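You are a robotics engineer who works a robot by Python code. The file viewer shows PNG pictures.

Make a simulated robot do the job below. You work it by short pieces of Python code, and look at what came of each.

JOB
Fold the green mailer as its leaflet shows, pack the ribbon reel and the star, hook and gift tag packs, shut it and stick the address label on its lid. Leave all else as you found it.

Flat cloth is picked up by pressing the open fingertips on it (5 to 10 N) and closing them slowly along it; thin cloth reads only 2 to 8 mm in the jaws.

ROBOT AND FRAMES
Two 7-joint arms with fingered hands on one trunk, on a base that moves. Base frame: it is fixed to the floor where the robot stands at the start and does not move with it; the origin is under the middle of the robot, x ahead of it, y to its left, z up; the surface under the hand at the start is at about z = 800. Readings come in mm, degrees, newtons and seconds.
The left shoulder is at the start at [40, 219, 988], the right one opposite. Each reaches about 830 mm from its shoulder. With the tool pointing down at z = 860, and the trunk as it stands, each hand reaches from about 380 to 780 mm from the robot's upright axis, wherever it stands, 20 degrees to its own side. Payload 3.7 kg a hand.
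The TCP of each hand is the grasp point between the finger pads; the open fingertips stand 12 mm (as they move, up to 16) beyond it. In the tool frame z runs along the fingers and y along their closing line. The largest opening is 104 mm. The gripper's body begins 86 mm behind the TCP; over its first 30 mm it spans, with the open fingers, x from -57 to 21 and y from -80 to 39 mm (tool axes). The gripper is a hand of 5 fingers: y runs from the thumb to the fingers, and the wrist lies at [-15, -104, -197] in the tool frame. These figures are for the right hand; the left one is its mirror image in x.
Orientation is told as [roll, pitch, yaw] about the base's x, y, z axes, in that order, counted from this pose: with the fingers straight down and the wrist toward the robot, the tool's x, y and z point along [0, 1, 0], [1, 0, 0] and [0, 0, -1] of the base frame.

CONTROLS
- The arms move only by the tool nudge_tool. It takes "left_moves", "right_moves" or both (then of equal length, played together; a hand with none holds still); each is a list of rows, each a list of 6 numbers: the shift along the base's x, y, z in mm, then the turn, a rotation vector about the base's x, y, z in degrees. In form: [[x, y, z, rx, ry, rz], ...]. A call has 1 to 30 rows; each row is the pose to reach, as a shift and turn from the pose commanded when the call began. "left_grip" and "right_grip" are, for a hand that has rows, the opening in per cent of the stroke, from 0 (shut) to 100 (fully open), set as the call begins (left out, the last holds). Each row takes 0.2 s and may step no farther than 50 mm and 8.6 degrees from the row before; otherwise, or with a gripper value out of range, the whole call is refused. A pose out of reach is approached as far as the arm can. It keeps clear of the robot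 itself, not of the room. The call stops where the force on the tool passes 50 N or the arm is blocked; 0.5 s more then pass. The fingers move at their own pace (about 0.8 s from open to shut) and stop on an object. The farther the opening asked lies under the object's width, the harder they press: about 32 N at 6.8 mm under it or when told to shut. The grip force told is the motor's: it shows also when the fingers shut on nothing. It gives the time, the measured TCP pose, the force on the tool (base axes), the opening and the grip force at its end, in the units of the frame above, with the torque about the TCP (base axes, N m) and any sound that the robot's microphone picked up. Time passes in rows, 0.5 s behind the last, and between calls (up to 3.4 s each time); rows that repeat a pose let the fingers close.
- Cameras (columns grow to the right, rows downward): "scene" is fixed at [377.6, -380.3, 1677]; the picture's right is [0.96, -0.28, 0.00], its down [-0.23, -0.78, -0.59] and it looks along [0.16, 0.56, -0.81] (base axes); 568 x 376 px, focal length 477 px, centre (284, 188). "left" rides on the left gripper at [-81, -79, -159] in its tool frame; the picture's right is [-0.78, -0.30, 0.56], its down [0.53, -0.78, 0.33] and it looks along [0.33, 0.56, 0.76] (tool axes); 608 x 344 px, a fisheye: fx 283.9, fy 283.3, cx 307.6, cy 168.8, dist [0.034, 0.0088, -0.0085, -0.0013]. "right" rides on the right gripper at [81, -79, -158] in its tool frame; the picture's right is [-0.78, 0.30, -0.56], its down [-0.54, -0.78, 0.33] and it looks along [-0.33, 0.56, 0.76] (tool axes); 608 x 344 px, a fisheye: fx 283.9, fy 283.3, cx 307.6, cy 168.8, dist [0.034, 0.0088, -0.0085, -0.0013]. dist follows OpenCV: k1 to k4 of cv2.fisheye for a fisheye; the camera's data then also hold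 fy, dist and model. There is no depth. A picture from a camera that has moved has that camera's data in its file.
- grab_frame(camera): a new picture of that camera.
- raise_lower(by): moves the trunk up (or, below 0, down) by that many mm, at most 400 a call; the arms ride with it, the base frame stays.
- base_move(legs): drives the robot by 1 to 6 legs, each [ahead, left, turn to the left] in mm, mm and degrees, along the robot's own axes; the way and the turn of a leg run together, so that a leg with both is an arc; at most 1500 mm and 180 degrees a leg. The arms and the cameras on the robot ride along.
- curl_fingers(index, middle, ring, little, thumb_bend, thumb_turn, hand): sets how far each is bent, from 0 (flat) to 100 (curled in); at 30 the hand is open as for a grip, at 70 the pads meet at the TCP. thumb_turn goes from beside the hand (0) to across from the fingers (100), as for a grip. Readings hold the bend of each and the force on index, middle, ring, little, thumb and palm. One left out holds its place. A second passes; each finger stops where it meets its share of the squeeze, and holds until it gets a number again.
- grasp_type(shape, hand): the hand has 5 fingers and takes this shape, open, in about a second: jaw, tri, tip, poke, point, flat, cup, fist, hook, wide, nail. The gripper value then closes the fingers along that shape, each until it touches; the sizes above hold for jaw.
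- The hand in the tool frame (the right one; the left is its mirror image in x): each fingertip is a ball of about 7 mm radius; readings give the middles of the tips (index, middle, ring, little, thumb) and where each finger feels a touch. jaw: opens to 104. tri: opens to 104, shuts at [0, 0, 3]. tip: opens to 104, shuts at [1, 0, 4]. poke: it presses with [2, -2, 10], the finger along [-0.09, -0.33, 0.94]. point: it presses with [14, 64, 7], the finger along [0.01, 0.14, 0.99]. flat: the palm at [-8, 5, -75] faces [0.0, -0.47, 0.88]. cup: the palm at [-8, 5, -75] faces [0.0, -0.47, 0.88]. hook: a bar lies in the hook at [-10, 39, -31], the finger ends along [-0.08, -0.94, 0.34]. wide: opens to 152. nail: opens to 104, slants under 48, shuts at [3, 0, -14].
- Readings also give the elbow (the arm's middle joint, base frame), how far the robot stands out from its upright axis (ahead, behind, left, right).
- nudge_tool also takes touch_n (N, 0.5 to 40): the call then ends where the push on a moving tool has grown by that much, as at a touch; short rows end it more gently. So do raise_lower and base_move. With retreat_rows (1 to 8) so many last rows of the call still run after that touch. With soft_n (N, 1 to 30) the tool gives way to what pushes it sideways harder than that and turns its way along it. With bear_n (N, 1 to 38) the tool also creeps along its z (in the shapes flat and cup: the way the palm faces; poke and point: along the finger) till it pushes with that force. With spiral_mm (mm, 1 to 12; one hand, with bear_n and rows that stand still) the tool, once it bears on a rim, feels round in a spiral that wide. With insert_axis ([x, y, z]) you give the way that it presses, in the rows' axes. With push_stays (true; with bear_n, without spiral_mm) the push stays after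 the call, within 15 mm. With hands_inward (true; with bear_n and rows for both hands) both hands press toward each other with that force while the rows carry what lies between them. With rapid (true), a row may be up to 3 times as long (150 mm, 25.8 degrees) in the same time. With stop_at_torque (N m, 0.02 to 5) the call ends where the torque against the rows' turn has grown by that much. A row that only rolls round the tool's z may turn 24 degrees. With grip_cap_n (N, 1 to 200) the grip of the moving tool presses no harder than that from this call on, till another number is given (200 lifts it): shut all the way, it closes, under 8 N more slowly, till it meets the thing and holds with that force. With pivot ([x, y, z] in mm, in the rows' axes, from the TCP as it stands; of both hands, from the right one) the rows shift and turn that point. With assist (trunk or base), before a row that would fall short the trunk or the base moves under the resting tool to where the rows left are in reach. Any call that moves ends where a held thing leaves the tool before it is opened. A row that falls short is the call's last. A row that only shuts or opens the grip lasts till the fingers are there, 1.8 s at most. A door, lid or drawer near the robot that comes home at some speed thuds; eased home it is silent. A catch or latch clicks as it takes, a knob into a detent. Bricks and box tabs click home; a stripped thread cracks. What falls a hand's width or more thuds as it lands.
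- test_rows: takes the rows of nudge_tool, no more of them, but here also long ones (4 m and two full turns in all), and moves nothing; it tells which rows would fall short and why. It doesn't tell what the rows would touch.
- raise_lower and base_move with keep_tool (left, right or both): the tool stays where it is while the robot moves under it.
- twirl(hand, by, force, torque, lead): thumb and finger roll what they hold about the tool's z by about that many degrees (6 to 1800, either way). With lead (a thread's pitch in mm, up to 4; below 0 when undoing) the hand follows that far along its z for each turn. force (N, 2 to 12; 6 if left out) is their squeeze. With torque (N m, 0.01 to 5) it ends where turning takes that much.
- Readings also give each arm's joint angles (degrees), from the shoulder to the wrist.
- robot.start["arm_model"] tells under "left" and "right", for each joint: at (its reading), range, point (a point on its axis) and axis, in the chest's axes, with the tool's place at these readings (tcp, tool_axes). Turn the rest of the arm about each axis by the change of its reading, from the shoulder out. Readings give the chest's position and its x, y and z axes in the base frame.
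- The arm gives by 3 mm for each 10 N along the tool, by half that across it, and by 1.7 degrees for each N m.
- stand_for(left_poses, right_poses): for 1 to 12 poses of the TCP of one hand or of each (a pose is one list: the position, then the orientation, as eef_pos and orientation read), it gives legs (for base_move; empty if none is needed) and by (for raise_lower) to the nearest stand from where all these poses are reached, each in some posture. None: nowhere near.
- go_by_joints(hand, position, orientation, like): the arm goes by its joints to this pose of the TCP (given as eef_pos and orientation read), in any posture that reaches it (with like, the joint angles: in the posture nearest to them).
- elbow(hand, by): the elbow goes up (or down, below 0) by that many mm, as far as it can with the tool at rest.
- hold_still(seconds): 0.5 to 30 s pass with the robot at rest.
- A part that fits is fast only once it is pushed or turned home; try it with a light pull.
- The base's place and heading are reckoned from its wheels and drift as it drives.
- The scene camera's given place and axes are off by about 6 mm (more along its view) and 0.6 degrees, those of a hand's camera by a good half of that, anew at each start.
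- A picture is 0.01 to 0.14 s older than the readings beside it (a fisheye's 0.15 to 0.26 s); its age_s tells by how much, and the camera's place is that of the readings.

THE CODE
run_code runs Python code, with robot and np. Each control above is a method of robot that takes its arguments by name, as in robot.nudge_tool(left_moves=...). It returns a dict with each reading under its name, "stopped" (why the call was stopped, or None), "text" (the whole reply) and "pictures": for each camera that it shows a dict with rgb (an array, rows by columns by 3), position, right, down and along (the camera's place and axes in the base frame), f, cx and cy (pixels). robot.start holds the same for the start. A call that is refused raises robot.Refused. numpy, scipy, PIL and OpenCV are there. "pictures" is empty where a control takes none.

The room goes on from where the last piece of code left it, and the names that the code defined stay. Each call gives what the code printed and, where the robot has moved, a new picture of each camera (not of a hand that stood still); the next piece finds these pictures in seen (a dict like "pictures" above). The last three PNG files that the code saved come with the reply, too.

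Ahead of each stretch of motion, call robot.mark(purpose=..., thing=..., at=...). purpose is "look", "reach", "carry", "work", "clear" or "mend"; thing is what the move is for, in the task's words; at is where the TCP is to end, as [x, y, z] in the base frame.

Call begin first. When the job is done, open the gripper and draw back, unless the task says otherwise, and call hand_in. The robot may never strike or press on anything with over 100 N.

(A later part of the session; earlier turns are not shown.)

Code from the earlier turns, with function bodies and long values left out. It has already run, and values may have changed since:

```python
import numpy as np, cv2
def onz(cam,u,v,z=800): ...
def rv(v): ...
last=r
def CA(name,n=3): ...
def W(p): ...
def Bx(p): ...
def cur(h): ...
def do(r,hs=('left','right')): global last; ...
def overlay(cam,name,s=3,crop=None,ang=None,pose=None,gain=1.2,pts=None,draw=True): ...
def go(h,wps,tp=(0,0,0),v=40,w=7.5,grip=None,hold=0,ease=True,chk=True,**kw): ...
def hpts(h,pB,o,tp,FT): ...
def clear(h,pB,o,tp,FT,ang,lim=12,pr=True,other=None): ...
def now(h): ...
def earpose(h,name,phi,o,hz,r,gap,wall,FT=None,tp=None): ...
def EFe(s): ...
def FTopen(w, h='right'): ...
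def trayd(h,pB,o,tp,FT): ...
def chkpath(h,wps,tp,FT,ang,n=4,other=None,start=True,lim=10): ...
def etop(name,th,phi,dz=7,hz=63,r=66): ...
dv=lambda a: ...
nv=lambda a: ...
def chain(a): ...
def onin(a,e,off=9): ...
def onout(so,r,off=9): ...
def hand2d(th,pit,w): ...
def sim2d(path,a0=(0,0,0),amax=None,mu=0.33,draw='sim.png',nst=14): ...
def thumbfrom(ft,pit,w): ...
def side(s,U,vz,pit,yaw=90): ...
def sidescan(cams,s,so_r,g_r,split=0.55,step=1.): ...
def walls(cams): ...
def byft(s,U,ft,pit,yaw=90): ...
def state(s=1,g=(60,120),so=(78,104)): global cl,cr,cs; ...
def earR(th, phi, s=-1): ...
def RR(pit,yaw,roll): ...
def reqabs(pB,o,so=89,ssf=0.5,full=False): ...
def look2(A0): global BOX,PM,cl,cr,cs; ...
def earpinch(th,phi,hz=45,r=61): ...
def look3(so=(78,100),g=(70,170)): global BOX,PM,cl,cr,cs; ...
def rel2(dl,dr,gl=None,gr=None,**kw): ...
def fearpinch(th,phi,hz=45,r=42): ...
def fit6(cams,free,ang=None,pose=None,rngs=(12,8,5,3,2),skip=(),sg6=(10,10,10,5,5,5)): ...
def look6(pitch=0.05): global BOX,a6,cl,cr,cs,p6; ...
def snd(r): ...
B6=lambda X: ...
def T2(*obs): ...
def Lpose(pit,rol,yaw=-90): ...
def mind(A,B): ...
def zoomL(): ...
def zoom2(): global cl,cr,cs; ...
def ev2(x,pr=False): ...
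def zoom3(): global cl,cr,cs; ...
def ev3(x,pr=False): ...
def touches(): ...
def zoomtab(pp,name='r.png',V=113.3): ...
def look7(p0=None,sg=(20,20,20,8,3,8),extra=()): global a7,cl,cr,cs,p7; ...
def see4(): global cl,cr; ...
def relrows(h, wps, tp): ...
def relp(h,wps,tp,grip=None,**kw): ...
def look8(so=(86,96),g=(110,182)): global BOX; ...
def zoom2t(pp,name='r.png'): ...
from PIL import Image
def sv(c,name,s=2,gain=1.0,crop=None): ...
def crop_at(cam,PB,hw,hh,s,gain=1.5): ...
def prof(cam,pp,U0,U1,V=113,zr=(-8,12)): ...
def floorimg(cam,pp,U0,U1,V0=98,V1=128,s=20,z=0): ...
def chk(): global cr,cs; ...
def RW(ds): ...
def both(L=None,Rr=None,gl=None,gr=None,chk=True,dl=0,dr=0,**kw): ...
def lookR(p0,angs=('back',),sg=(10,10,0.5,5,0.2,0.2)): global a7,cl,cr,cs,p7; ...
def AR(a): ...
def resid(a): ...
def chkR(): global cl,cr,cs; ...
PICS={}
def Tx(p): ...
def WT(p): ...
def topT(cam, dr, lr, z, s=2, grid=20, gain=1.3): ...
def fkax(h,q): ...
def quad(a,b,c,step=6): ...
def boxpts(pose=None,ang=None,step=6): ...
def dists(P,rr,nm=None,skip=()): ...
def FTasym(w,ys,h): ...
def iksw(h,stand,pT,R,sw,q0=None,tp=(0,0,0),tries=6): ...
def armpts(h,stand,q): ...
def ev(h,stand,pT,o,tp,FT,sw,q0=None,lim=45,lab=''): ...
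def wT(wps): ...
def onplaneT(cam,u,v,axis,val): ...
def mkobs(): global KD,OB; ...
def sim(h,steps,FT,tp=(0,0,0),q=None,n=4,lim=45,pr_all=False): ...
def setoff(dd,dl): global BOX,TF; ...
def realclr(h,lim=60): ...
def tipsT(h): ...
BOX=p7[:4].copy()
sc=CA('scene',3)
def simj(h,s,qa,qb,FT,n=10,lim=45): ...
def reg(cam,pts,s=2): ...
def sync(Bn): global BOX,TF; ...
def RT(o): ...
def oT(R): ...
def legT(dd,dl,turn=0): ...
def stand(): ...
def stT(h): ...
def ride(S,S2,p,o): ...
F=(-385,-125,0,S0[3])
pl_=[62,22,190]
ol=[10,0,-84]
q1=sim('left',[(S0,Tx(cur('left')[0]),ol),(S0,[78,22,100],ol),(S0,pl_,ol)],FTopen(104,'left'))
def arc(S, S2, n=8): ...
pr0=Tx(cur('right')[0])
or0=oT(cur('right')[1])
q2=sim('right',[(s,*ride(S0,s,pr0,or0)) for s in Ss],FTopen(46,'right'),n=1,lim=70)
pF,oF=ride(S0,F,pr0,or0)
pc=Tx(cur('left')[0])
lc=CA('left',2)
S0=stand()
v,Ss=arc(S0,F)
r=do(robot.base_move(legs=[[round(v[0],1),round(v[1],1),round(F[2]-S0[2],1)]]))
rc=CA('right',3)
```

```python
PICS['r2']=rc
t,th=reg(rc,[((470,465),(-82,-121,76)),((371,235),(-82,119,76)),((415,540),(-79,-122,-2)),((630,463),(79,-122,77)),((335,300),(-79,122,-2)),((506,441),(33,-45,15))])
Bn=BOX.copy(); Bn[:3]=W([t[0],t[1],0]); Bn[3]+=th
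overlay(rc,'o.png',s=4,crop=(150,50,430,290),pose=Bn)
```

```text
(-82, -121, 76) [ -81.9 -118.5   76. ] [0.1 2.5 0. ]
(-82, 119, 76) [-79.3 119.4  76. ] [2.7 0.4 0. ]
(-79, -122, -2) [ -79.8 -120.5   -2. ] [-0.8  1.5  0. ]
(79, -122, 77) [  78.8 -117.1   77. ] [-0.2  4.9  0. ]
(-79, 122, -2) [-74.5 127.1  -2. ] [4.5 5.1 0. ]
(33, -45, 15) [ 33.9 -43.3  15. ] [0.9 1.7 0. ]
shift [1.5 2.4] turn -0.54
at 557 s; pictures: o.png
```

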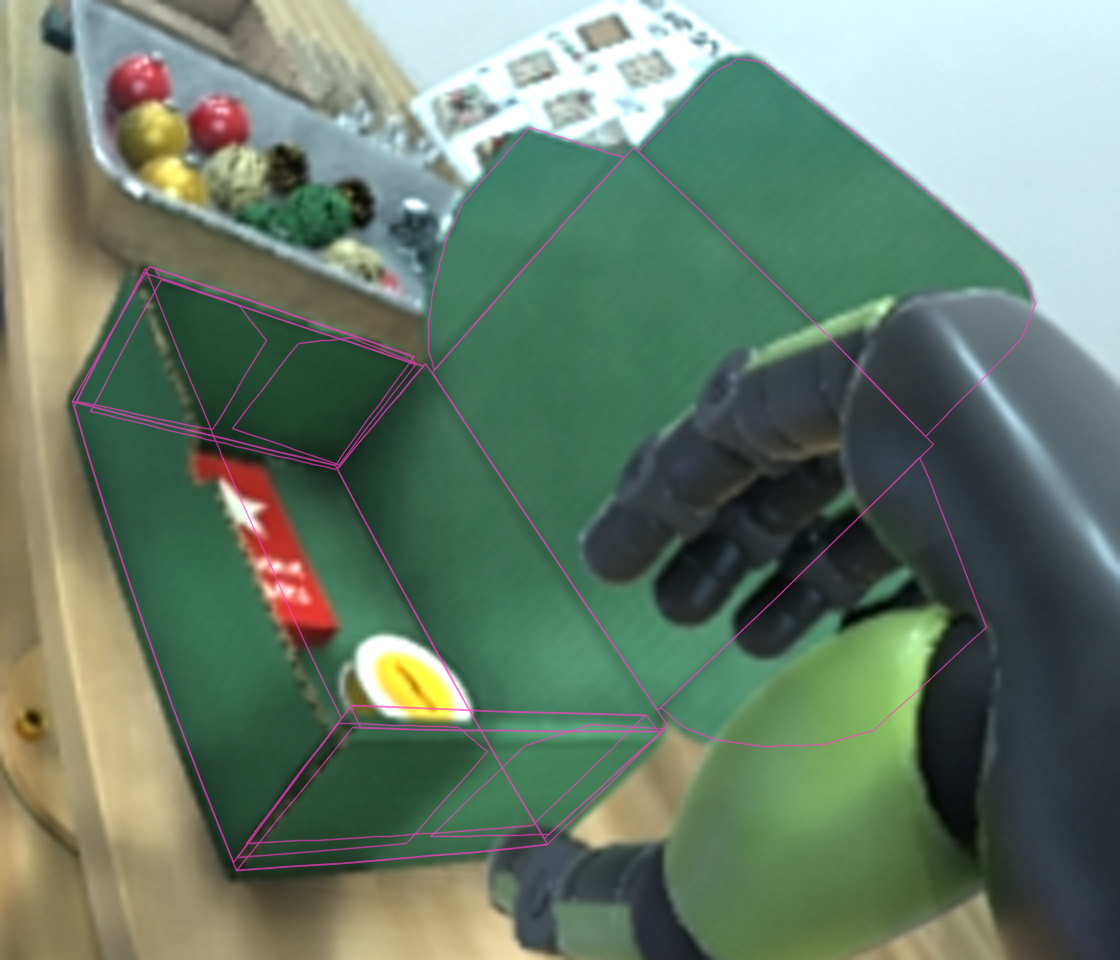

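```python
r=go('right',wT([([60,-400,140],[0,-12,18]),([105,-480,70],[0,0,-6])]),v=42,grip=57); stT('right'); realclr('right',50); snd(r)
rc=CA('right',3); sv(rc,'r.png',2,1.1)
Image.fromarray(topT(rc,(50,240),(-730,-410),14,s=3,gain=1.1)).save('a.png')
```

```text
t 559.4 stopped: None | chest z 1200.7 base [-28.9, 145.8, 25.1]
  right tcpB [ -41.7 -463.7   66.6] oB [  0.3   0.1 -11.7] FB [-0.5 -0.1 -0.5] w 86.4 ff [0.0, 0.1, 0.0, 0.1, 0.0, 0.0] q [ 16  51 -16 106  37 -71  30] elb [-423. -529.  213.]
  >> right joints allow a turn about the tool's z of [70.0, -190.0]
right T [ 105.4 -480.5   69.6] [ 0.3  0.1 -5.9] elb [-267. -583.  216.] base [-387. -122.] 0.6 chest 400.70000000000005
arm {} hand {}
SOUND: [] []
at 559 s; pictures: scene, right, r.png, a.png
```

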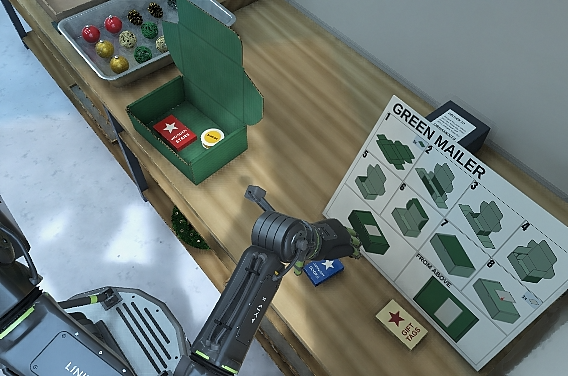

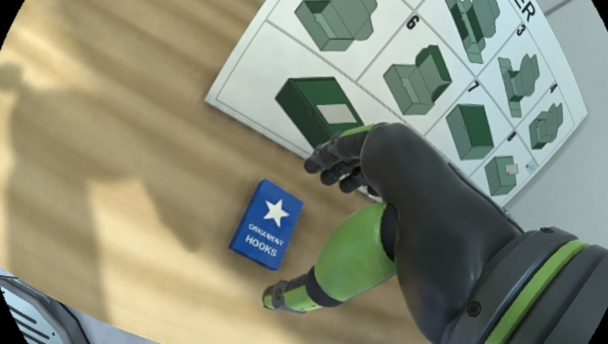

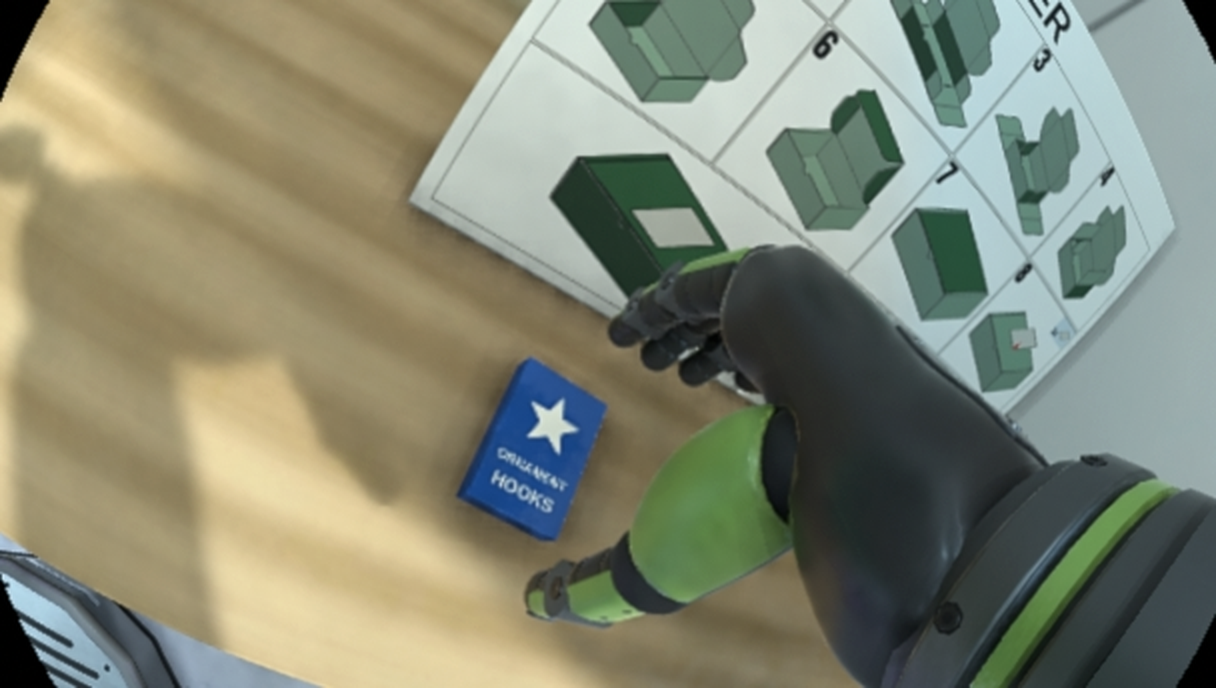

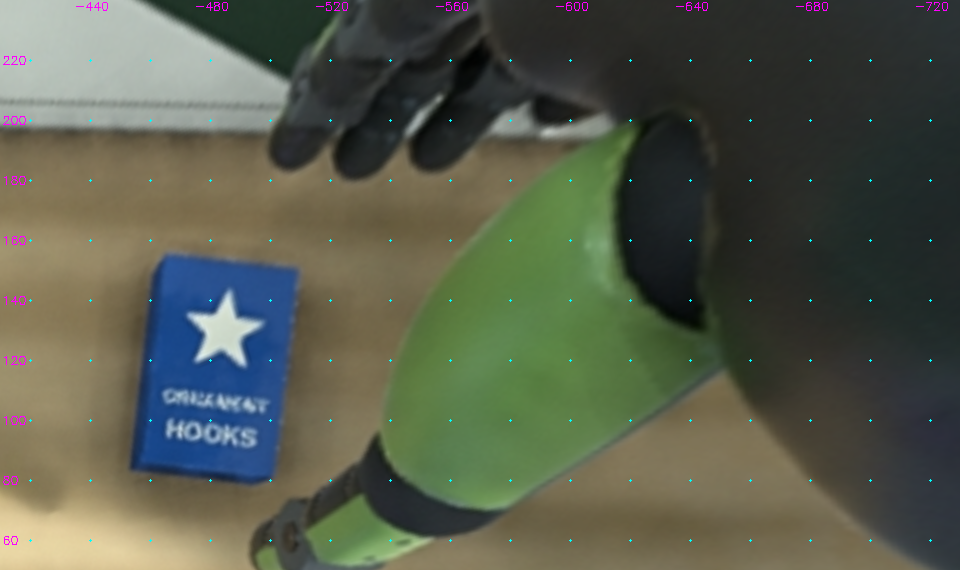

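```python
PICS['r3']=rc
og=[0,0,-6.7]
r=go('right',wT([([119.5,-479.5,40],og),([120,-479.5,12.5],og)]),v=15); stT('right')
p_,R_=cur('right'); print(Tx(p_+np.array(last['right_fingertips'])@R_.T).round(1))
if r['stopped'] is None and abs(last['right_ft_force'][2])<6:
    r=do(robot.nudge_tool(right_moves=[[0,0,0,0,0,0]],right_grip=30,grip_cap_n=14),('right',)); stT('right')
    p_,R_=cur('right'); print(Tx(p_+np.array(last['right_fingertips'])@R_.T).round(1)); snd(r)
rc=CA('right',2); sv(rc,'r.png',2,1.1)
```

```text
t 561.8 stopped: None | chest z 1200.7 base [-28.9, 145.8, 25.1]
  right tcpB [ -25.1 -466.5    8.9] oB [ -0.3   0.  -12.7] FB [-0.4 -0.3 -0.5] w 86.4 ff [0.0, 0.1, 0.1, 0.0, 0.0, 0.0] q [ 16  46 -19  98  31 -64  29] elb [-418. -511.  186.]
  >> right joints allow a turn about the tool's z of [160.0, -130.0]
right T [ 122.2 -481.7   11.9] [-0.3  0.  -6.9] elb [-265. -565.  189.] base [-387. -122.] 0.6 chest 400.70000000000005
[[ 172.9 -481.6    7.8]
 [ 170.6 -499.4    8.1]
 [ 169.1 -515.7   11.9]
 [ 167.6 -530.3   28.7]
 [  70.6 -474.8    9.4]]
t 563.1 stopped: None | chest z 1200.7 base [-28.9, 145.8, 25.1]
  right tcpB [ -25.6 -464.9   10.1] oB [ -0.4   0.  -12.6] FB [ 0.8 -0.   0.1] w 64.0 ff [7.6, 4.5, 2.2, 0.0, 13.1, 0.0] q [ 16  46 -19  98  31 -64  29] elb [-420. -514.  188.]
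  >> left_mean force [0.06, -0.01, 0.09]
  >> right_mean force [0.29, -0.23, -0.04]
  >> right_touch [[6.4, 36.1, 4.0], [-10.8, 35.3, 3.8], [-22.5, 35.3, 1.3], None, [0.6, -34.6, 3.1]]
  >> right joints allow a turn about the tool's z of [160.0, -130.0]
right T [ 121.5 -480.2   13.1] [-0.4  0.  -6.8] elb [-266. -569.  191.] base [-387. -122.] 0.6 chest 400.70000000000005
[[ 161.  -478.7    9.4]
 [ 159.4 -495.8   10.1]
 [ 154.7 -512.7   11.4]
 [ 151.6 -527.2   25.6]
 [  82.6 -475.     9.5]]
SOUND: [] []
at 563 s; pictures: scene, right, r.png
```

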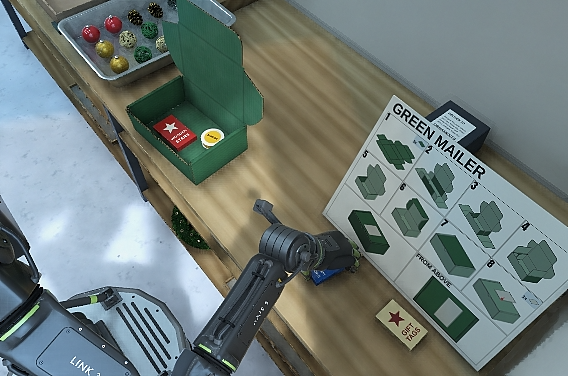

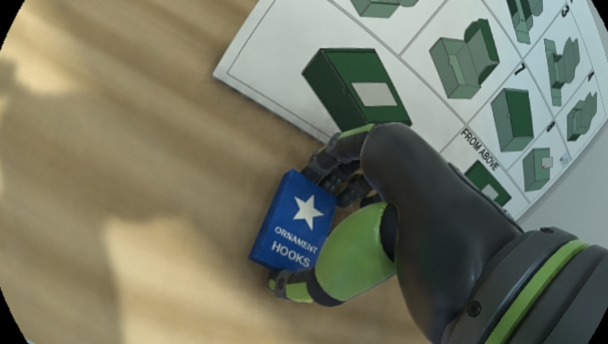

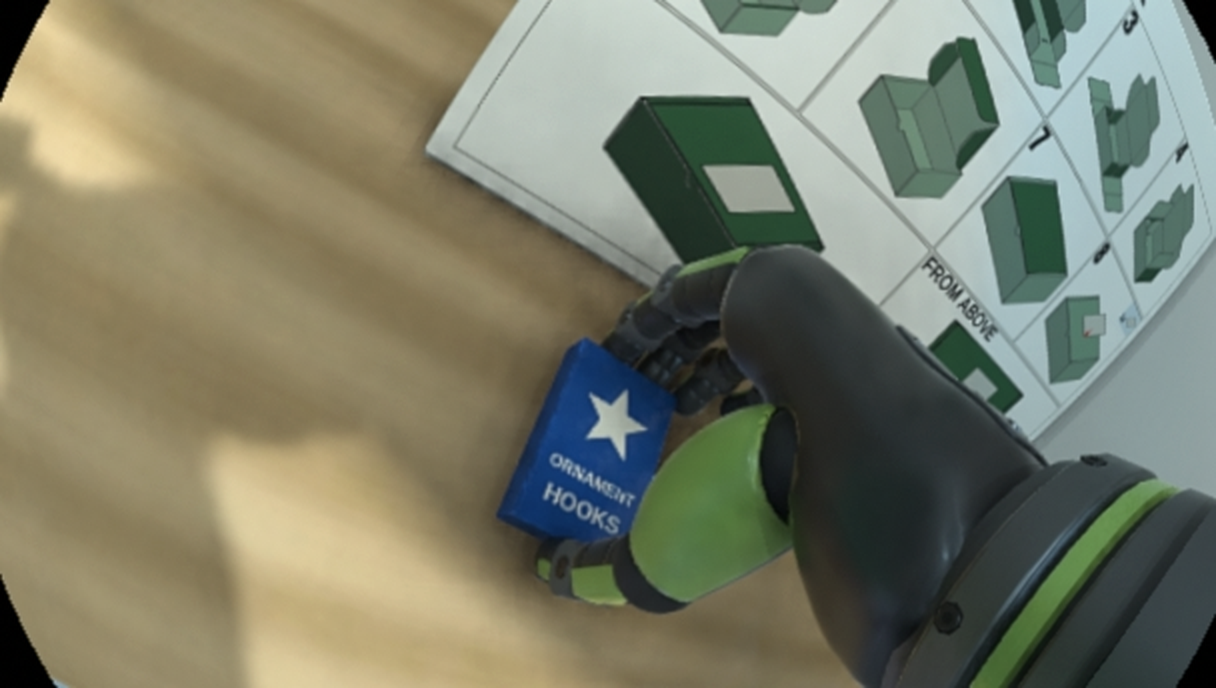

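```python
PICS['r4']=rc
FTh=np.array(last['right_fingertips']); ob=[0,0,0]
S=stand()
pts=[Tx(cur('right')[0]),[112,-470,60],[95,-330,125],Tx(W([8,-110,135])),Tx(W([15,-44,110])),Tx(W([16,-44,36]))]
os_=[[0,0,-6.7],[0,0,-6],[0,0,0],[0,0,5.8],[0,0,5.8],[0,0,5.8]]
sim('right',[(S,p,o) for p,o in zip(pts,os_)],FTopen(74,'right'),n=6)
robot.mark(purpose='carry',thing='hook pack',at=W([16,-44,28]).round().tolist())
r=go('right',wT(list(zip(pts[1:5],os_[1:5]))),v=42); snd(r)
rc=CA('right',2); sv(rc,'r.png',2,1.3); overlay(rc,'o.png',s=3,crop=(120,40,440,344))
```

```text
[ 112 -470   60] [ 0  0 -6] q [ 17  49 -18 105  34 -71  31] e0 D404 elb [-263 -576  202] {}
[  95 -330  125] [0 0 0] q [ 30  36 -29 118  27 -93  39] e0 D347 elb [-199 -521  184] {}
[ 119 -124  138] [0 0 6] q [ 45   7 -47 101  13 -99  45] e0 D418 elb [-113 -367  188] {'boxH': (24, 'R2')}
[120 -57 113] [0 0 6] q [ 46  -1 -53  91   8 -95  49] e0 D457 elb [-112 -317  189] {'boxH': (18, 'M2')}
[121 -57  39] [0 0 6] q [ 40   0 -56  85   5 -84  51] e0 D478 elb [-134 -324  166] {'boxH': (10, 'M2')}
t 566.8 stopped: None | chest z 1199.9 base [-28.9, 145.8, 25.1]
  right tcpB [ 14.3 -44.7 106.9] oB [-0.2 -0.1 -0.4] FB [ 0.  -0.1 -0.3] w 64.0 ff [6.7, 4.5, 2.4, 0.1, 12.9, 0.0] q [ 50   2 -58  92  13 -94  55] elb [-229. -298.  198.]
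  >> right_touch [[5.8, 34.9, 3.5], [-10.9, 35.2, 4.5], [-22.4, 34.8, 0.4], None, [-2.3, -35.4, 2.3]]
  >> right joints allow a turn about the tool's z of [40.0, -130.0]
SOUND: [] []
at 567 s; pictures: scene, right, r.png, o.png
```

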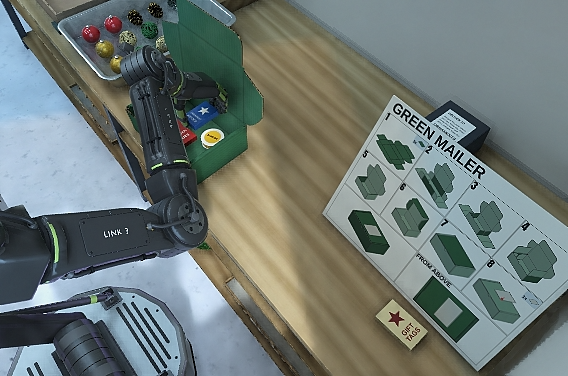

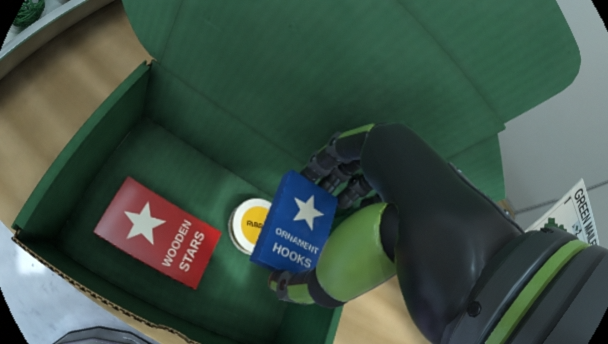

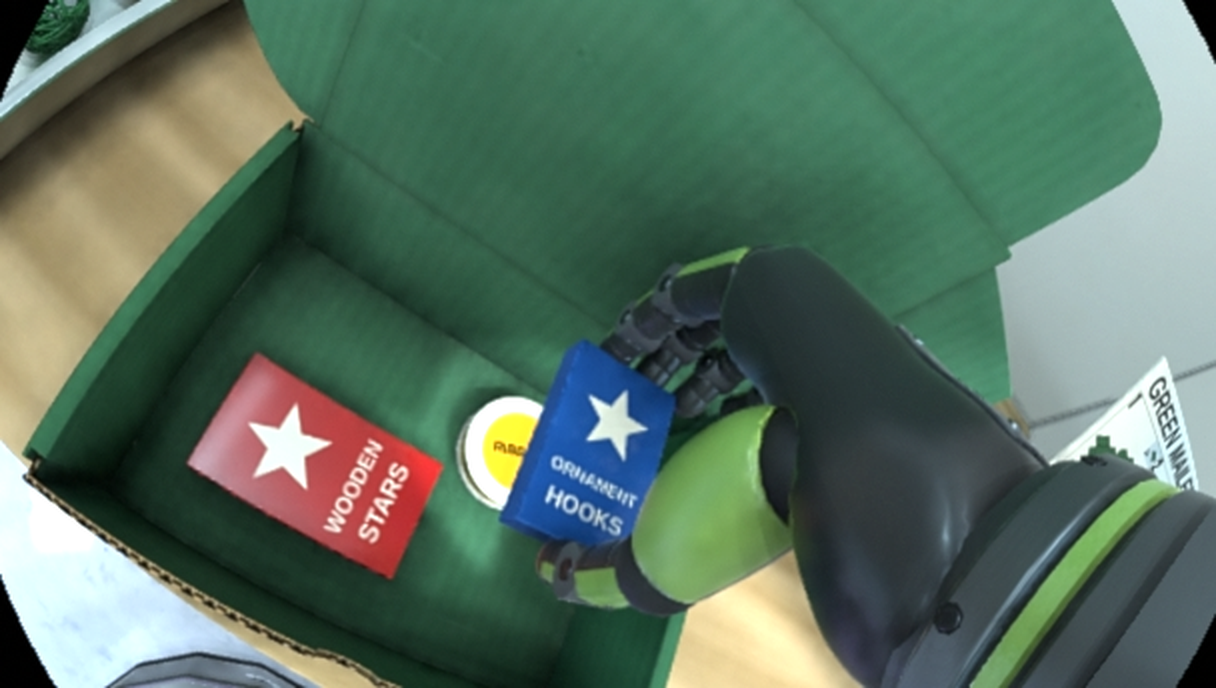

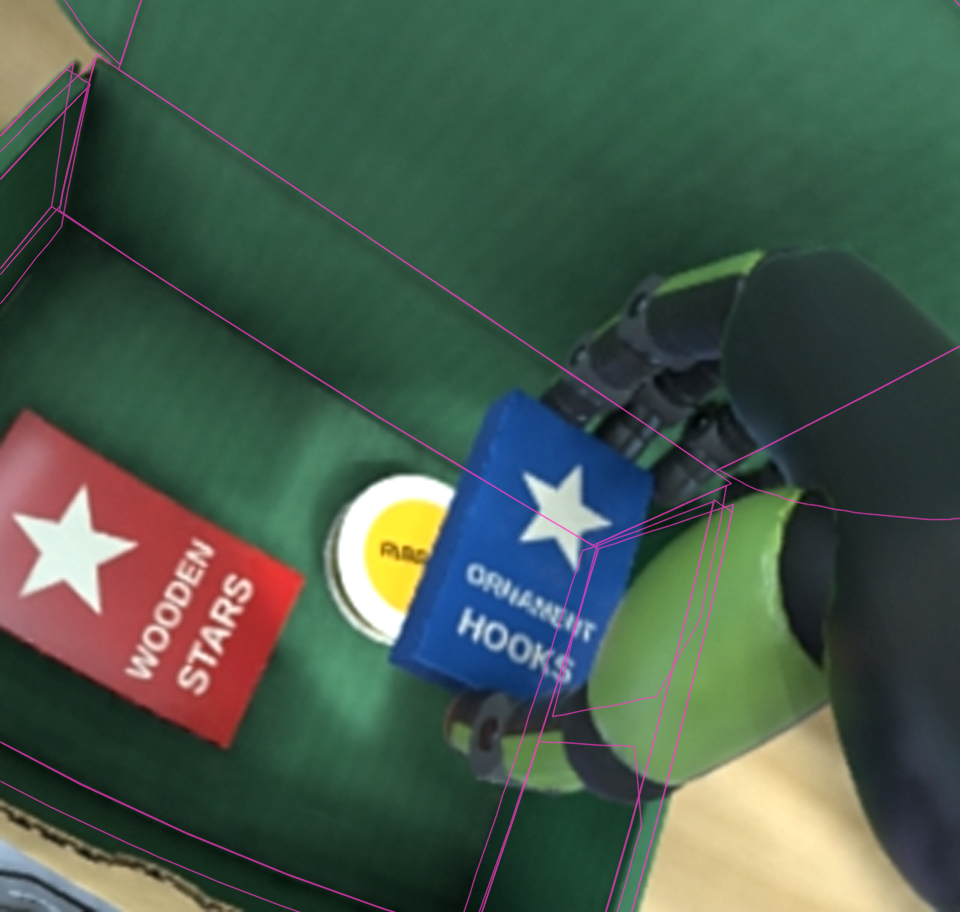

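```python
PICS['r5']=rc
print(Bx(onz(rc,515/2-.25,450/2-.25,BOX[2]+15)).round(1))
r=go('right',[([18,-44,36],ob)],v=30); realclr('right',30)
r=go('right',[([18,-44,23],ob)],v=5,touch_n=2,ease=False); snd(r)
rc=CA('right',2); sv(rc,'r.png',2,1.3)
```

```text
[ 32.4 -45.4  15. ]
t 568.0 stopped: None | chest z 1199.9 base [-28.9, 145.8, 25.1]
  right tcpB [ 18.8 -43.1  37.2] oB [ 0.5 -0.1  0.4] FB [-0.4 -0.6 -0.4] w 63.4 ff [7.0, 5.3, 2.1, 0.0, 13.0, 0.1] q [ 44   3 -61  86   9 -83  56] elb [-250. -299.  174.]
  >> right_touch [[6.5, 34.9, 4.3], [-11.4, 35.8, 4.1], [-23.0, 34.4, -0.2], None, [-0.4, -34.5, 2.6]]
  >> right joints allow a turn about the tool's z of [50.0, -120.0]
arm {} hand {'box': (5, 'M1')}
t 569.2 stopped: stopped in row 3 (right hand): the force on the tool changed by as much as was asked; the commanded pose now lies on the row's line, as far along as the tool got | chest z 1199.9 base [-28.9, 145.9, 25.1]
  right tcpB [ 18.  -43.   28.2] oB [ 0.1 -0.1  0. ] FB [-0.1  0.1 -0.1] w 63.4 ff [7.0, 5.0, 2.2, 0.1, 13.3, 0.0] q [ 43   3 -61  85   8 -82  56] elb [-254. -297.  175.]
  >> right_touch [[6.0, 35.0, 4.0], [-10.9, 34.4, 4.0], [-23.0, 34.7, -0.8], None, [0.2, -35.0, 2.9]]
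  >> right joints allow a turn about the tool's z of [50.0, -120.0]
  >> stopped in row 3 (right hand) the force on the tool changed by as much as was asked; the commanded pose now lies on the row's line, as far along as the tool got
SOUND: [] []
at 569 s; pictures: scene, right, r.png
```

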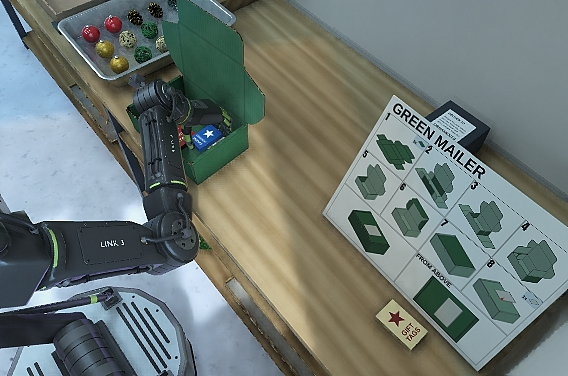

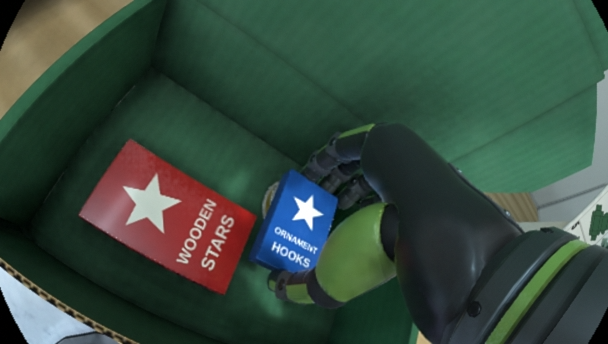

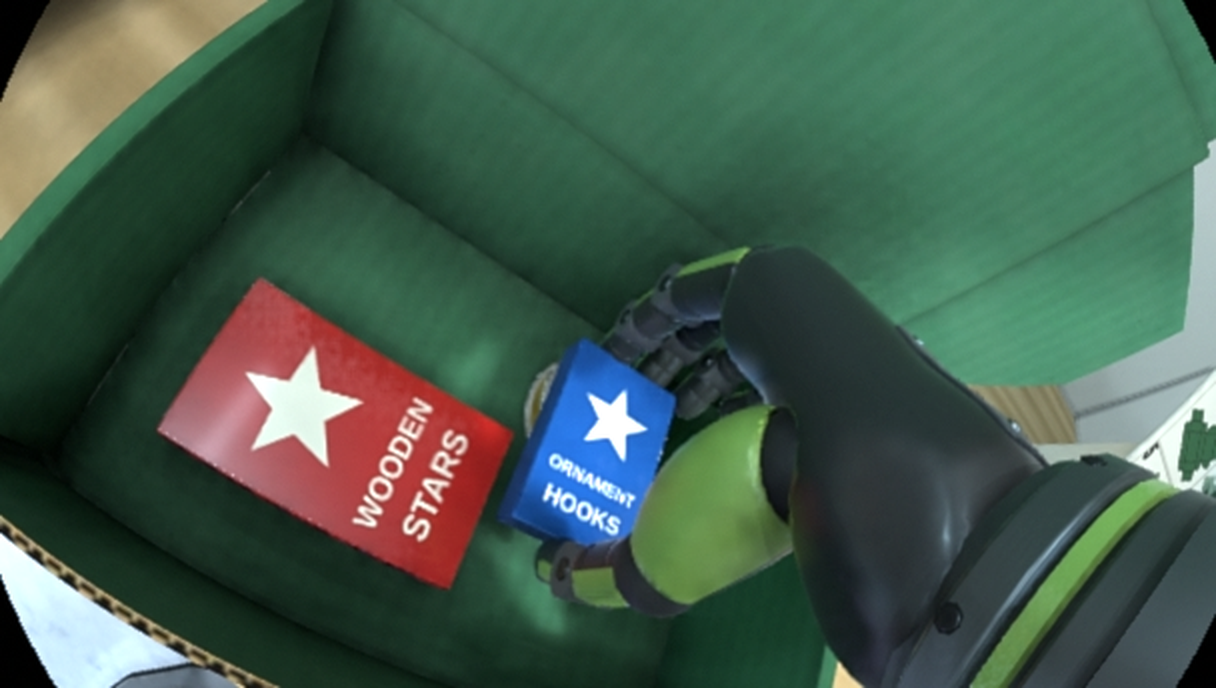

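```python
robot.mark(purpose='clear',thing='hook pack',at=W([10,-50,120]).round().tolist())
r=do(robot.nudge_tool(right_moves=[[0,0,0,0,0,0]],right_grip=50),('right',))
robot.mark(purpose='reach',thing='gift tag pack',at=WT([159,-660,13]).round().tolist())
r=go('right',[([16,-43,55],ob),([10,-48,115],ob)]+wT([([100,-220,135],[0,0,5]),([110,-520,110],[0,0,3]),([140,-652,62],[0,0,3])]),v=45); stT('right'); snd(r); realclr('right',50)
rc=CA('right',3); sv(rc,'r.png',2,1.1)
Image.fromarray(topT(rc,(80,250),(-760,-580),14,s=4,gain=1.1)).save('a.png')
```

```text
t 570.5 stopped: None | chest z 1199.9 base [-28.9, 145.8, 25.1]
  right tcpB [ 17.8 -43.3  28.1] oB [ 0.1 -0.1  0. ] FB [-0.5  0.9  0.5] w 77.3 ff [0.0, 0.5, 0.1, 0.0, 0.0, 0.0] q [ 43   3 -61  85   9 -82  56] elb [-254. -297.  175.]
  >> left_mean force [0.21, 0.08, 0.03]
  >> right_mean force [-0.19, -0.14, 0.26]
  >> right_touch [None, [-11.2, 68.8, -38.0], None, None, None]
  >> right joints allow a turn about the tool's z of [50.0, -120.0]
t 574.5 stopped: None | chest z 1198.7 base [-28.9, 145.8, 25.1]
  right tcpB [ -25.7 -638.8   62.4] oB [-0.2  0.2 -2.7] FB [-0.3  0.2  0.3] w 76.4 ff [0.1, 0.1, 0.0, 0.0, 0.0, 0.0] q [ 29  62 -23  70  72 -54 -13] elb [-409. -563.  272.]
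  >> right joints allow a turn about the tool's z of [130.0, -50.0]
right T [ 138.9 -653.2   65.4] [-0.2  0.2  3.1] elb [-250. -617.  275.] base [-387. -122.] 0.6 chest 398.70000000000005
SOUND: [] []
arm {} hand {'leaf': (44, 'M3')}
at 575 s; pictures: scene, right, r.png, a.png
```

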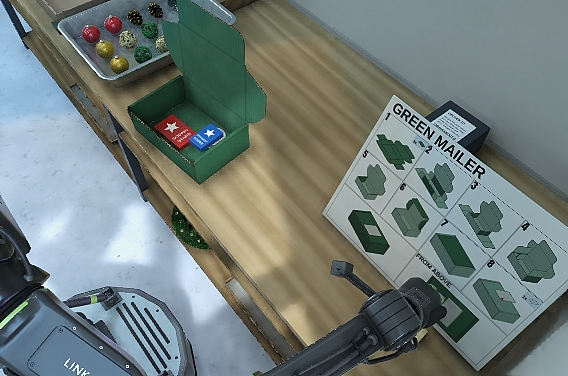

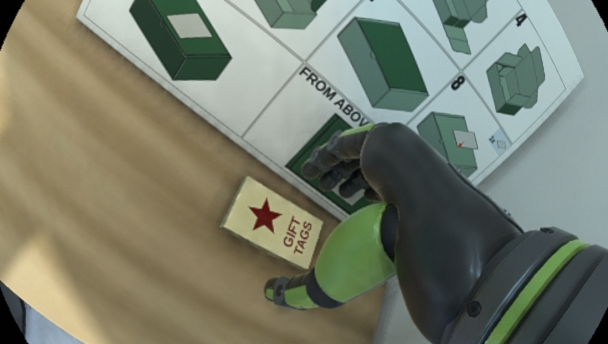

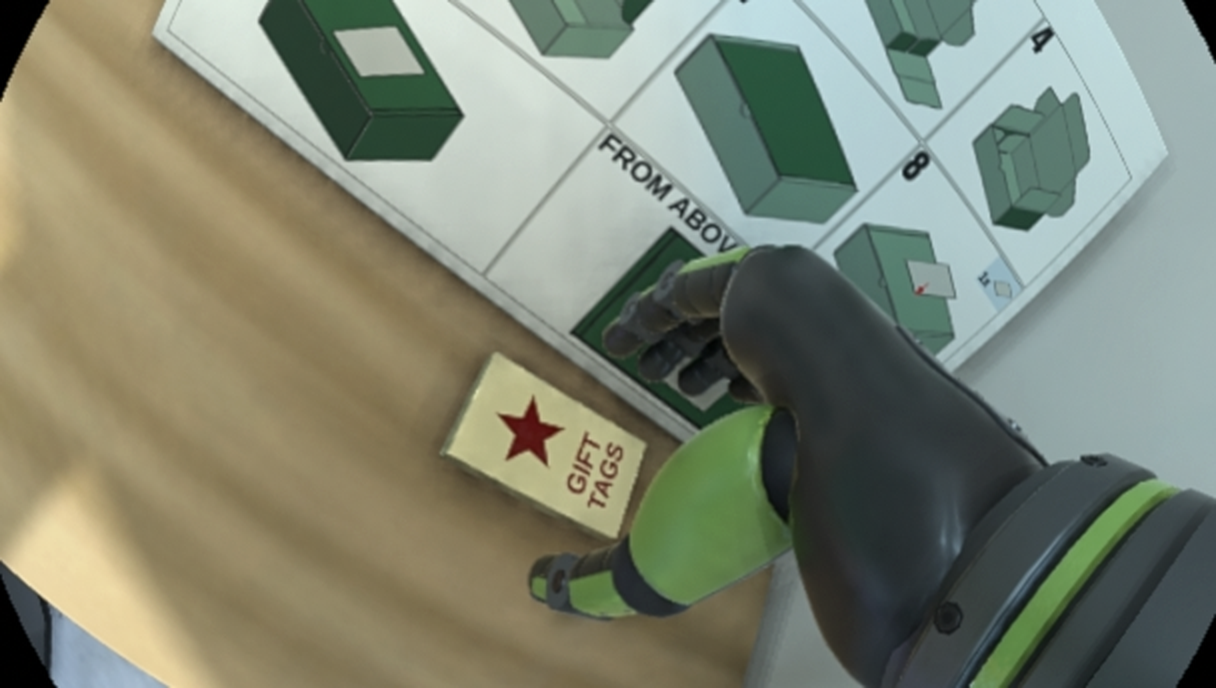

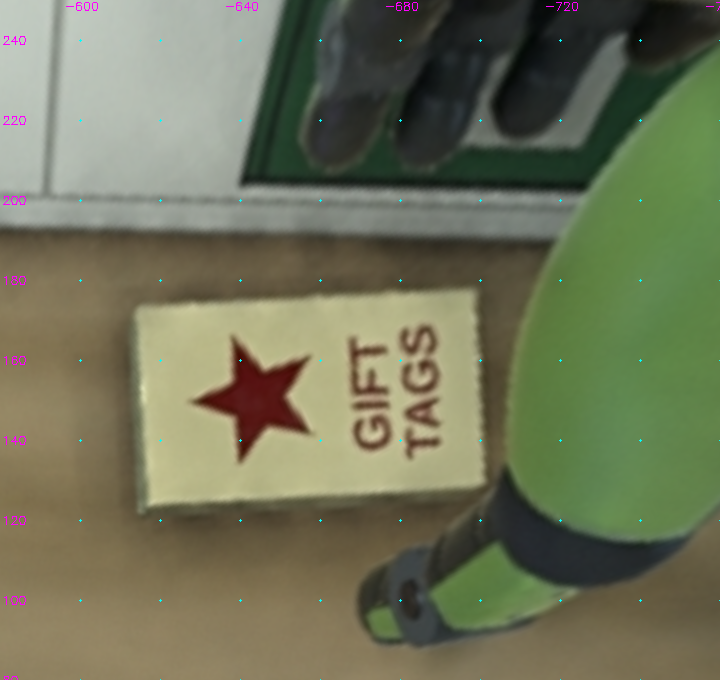

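```python
PICS['r6']=rc
og=[0,0,3.1]
r=go('right',wT([([150,-654.5,40],og),([151.5,-654.5,19],og)]),v=15,grip=40); stT('right')
pc=Tx(cur('right')[0])
r=go('right',wT([([152,-654.5,9],og)]),v=5,touch_n=2,ease=False); stT('right')
p_,R_=cur('right'); print(Tx(p_+np.array(last['right_fingertips'])@R_.T).round(1)); snd(r)
rc=CA('right',2); sv(rc,'r.png',2,1.1)
```

```text
t 576.0 stopped: None | chest z 1199.6 base [-28.9, 145.8, 25.0]
  right tcpB [ -14.6 -641.6   13.9] oB [ 0.2 -0.4 -2.8] FB [-2.7 -0.2  2.3] w 59.6 ff [0.1, 2.6, 0.0, 0.0, 0.0, 0.0] q [ 31  56 -24  60  72 -49 -20] elb [-392. -546.  245.]
  >> right_touch [None, [-11.8, 55.2, -4.6], None, None, None]
  >> right joints allow a turn about the tool's z of [120.0, -30.0]
right T [ 150.3 -654.8   16.9] [ 0.2 -0.4  3. ] elb [-235. -598.  248.] base [-387. -122.] 0.5 chest 399.5999999999999
t 577.1 stopped: stopped in row 2 (right hand): the force on the tool changed by as much as was asked; the commanded pose now lies on the row's line, as far along as the tool got | chest z 1199.6 base [-28.9, 145.8, 25.1]
  right tcpB [ -11.5 -640.3    9.5] oB [ 0.1 -0.2 -2.8] FB [-1.   0.2  1.5] w 61.1 ff [0.0, 2.5, 0.0, 0.0, 0.0, 0.1] q [ 31  55 -24  59  71 -49 -20] elb [-388. -546.  245.]
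  >> right_touch [None, [-8.1, 36.9, 11.8], None, None, None]
  >> right joints allow a turn about the tool's z of [120.0, -30.0]
  >> stopped in row 2 (right hand) the force on the tool changed by as much as was asked; the commanded pose now lies on the row's line, as far along as the tool got
right T [ 153.2 -653.2   12.5] [ 0.1 -0.2  3. ] elb [-231. -598.  248.] base [-387. -122.] 0.6 chest 399.5999999999999
[[ 190.7 -644.9    8.8]
 [ 191.8 -662.1    8.5]
 [ 192.2 -678.9   12.5]
 [ 195.5 -692.8   24.5]
 [ 114.2 -655.4    9.9]]
SOUND: [] []
at 577 s; pictures: scene, right, r.png
```

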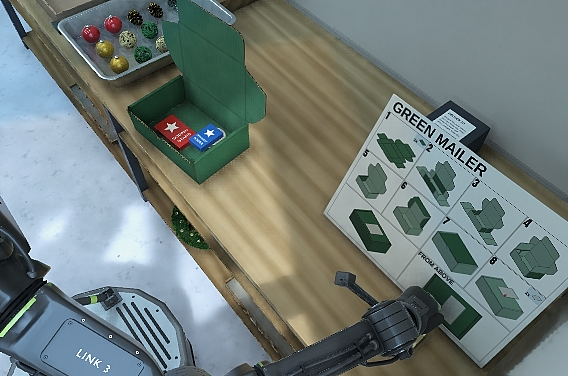

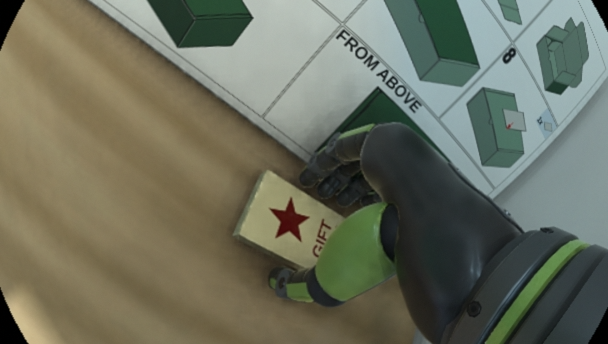

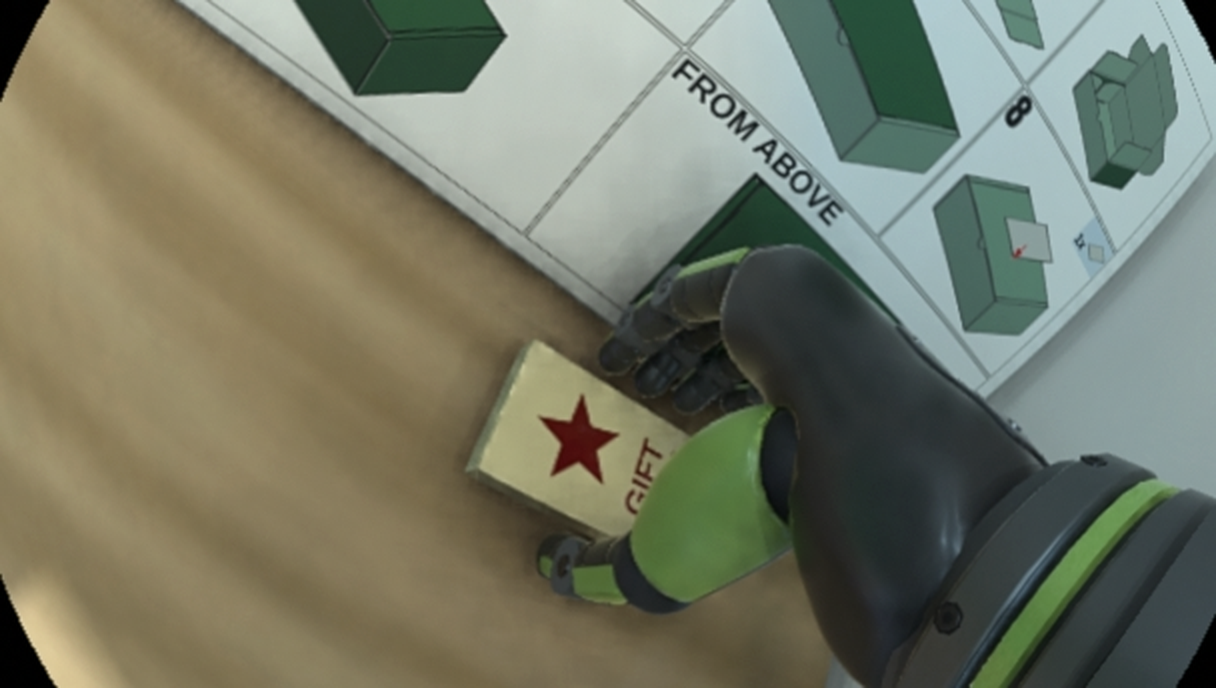

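```python
PICS['r7']=rc
r=do(robot.nudge_tool(right_moves=[[0,0,0,0,0,0]],right_grip=20,grip_cap_n=14),('right',)); stT('right')
p_,R_=cur('right'); print(Tx(p_+np.array(last['right_fingertips'])@R_.T).round(1)); snd(r)
rc=CA('right',2); sv(rc,'r.png',2,1.1)
sc2=CA('scene',3)
for c_,pts in ((sc,[(968/3,641/3),(1434/3,1112/3)]),):
    pass
sv(sc2,'s.png',3,1.15)
```

```text
t 578.4 stopped: None | chest z 1199.1 base [-28.9, 145.9, 25.1]
  right tcpB [ -11.1 -641.6    8.7] oB [ 0.1 -0.1 -2.8] FB [-0.5  1.6  0.5] w 43.6 ff [8.8, 3.5, 2.2, 0.0, 13.0, 0.0] q [ 31  55 -24  59  71 -49 -21] elb [-390. -545.  246.]
  >> left_mean force [-0.06, -0.09, 0.08]
  >> right_mean force [-0.09, 0.04, 1.7]
  >> right_touch [[5.7, 25.8, 4.6], [-11.2, 24.4, 4.3], [-27.0, 23.9, 0.4], None, [1.2, -25.3, 3.1]]
  >> right joints allow a turn about the tool's z of [120.0, -30.0]
right T [ 153.7 -654.5   11.7] [ 0.1 -0.1  3. ] elb [-233. -597.  249.] base [-387. -122.] 0.6 chest 399.0999999999999
[[ 181.6 -647.4    7.1]
 [ 183.2 -664.2    7.9]
 [ 183.9 -680.2   11.5]
 [ 182.3 -695.    23.4]
 [ 123.1 -655.8    9. ]]
SOUND: [] []
at 578 s; pictures: scene, right, r.png, s.png
```

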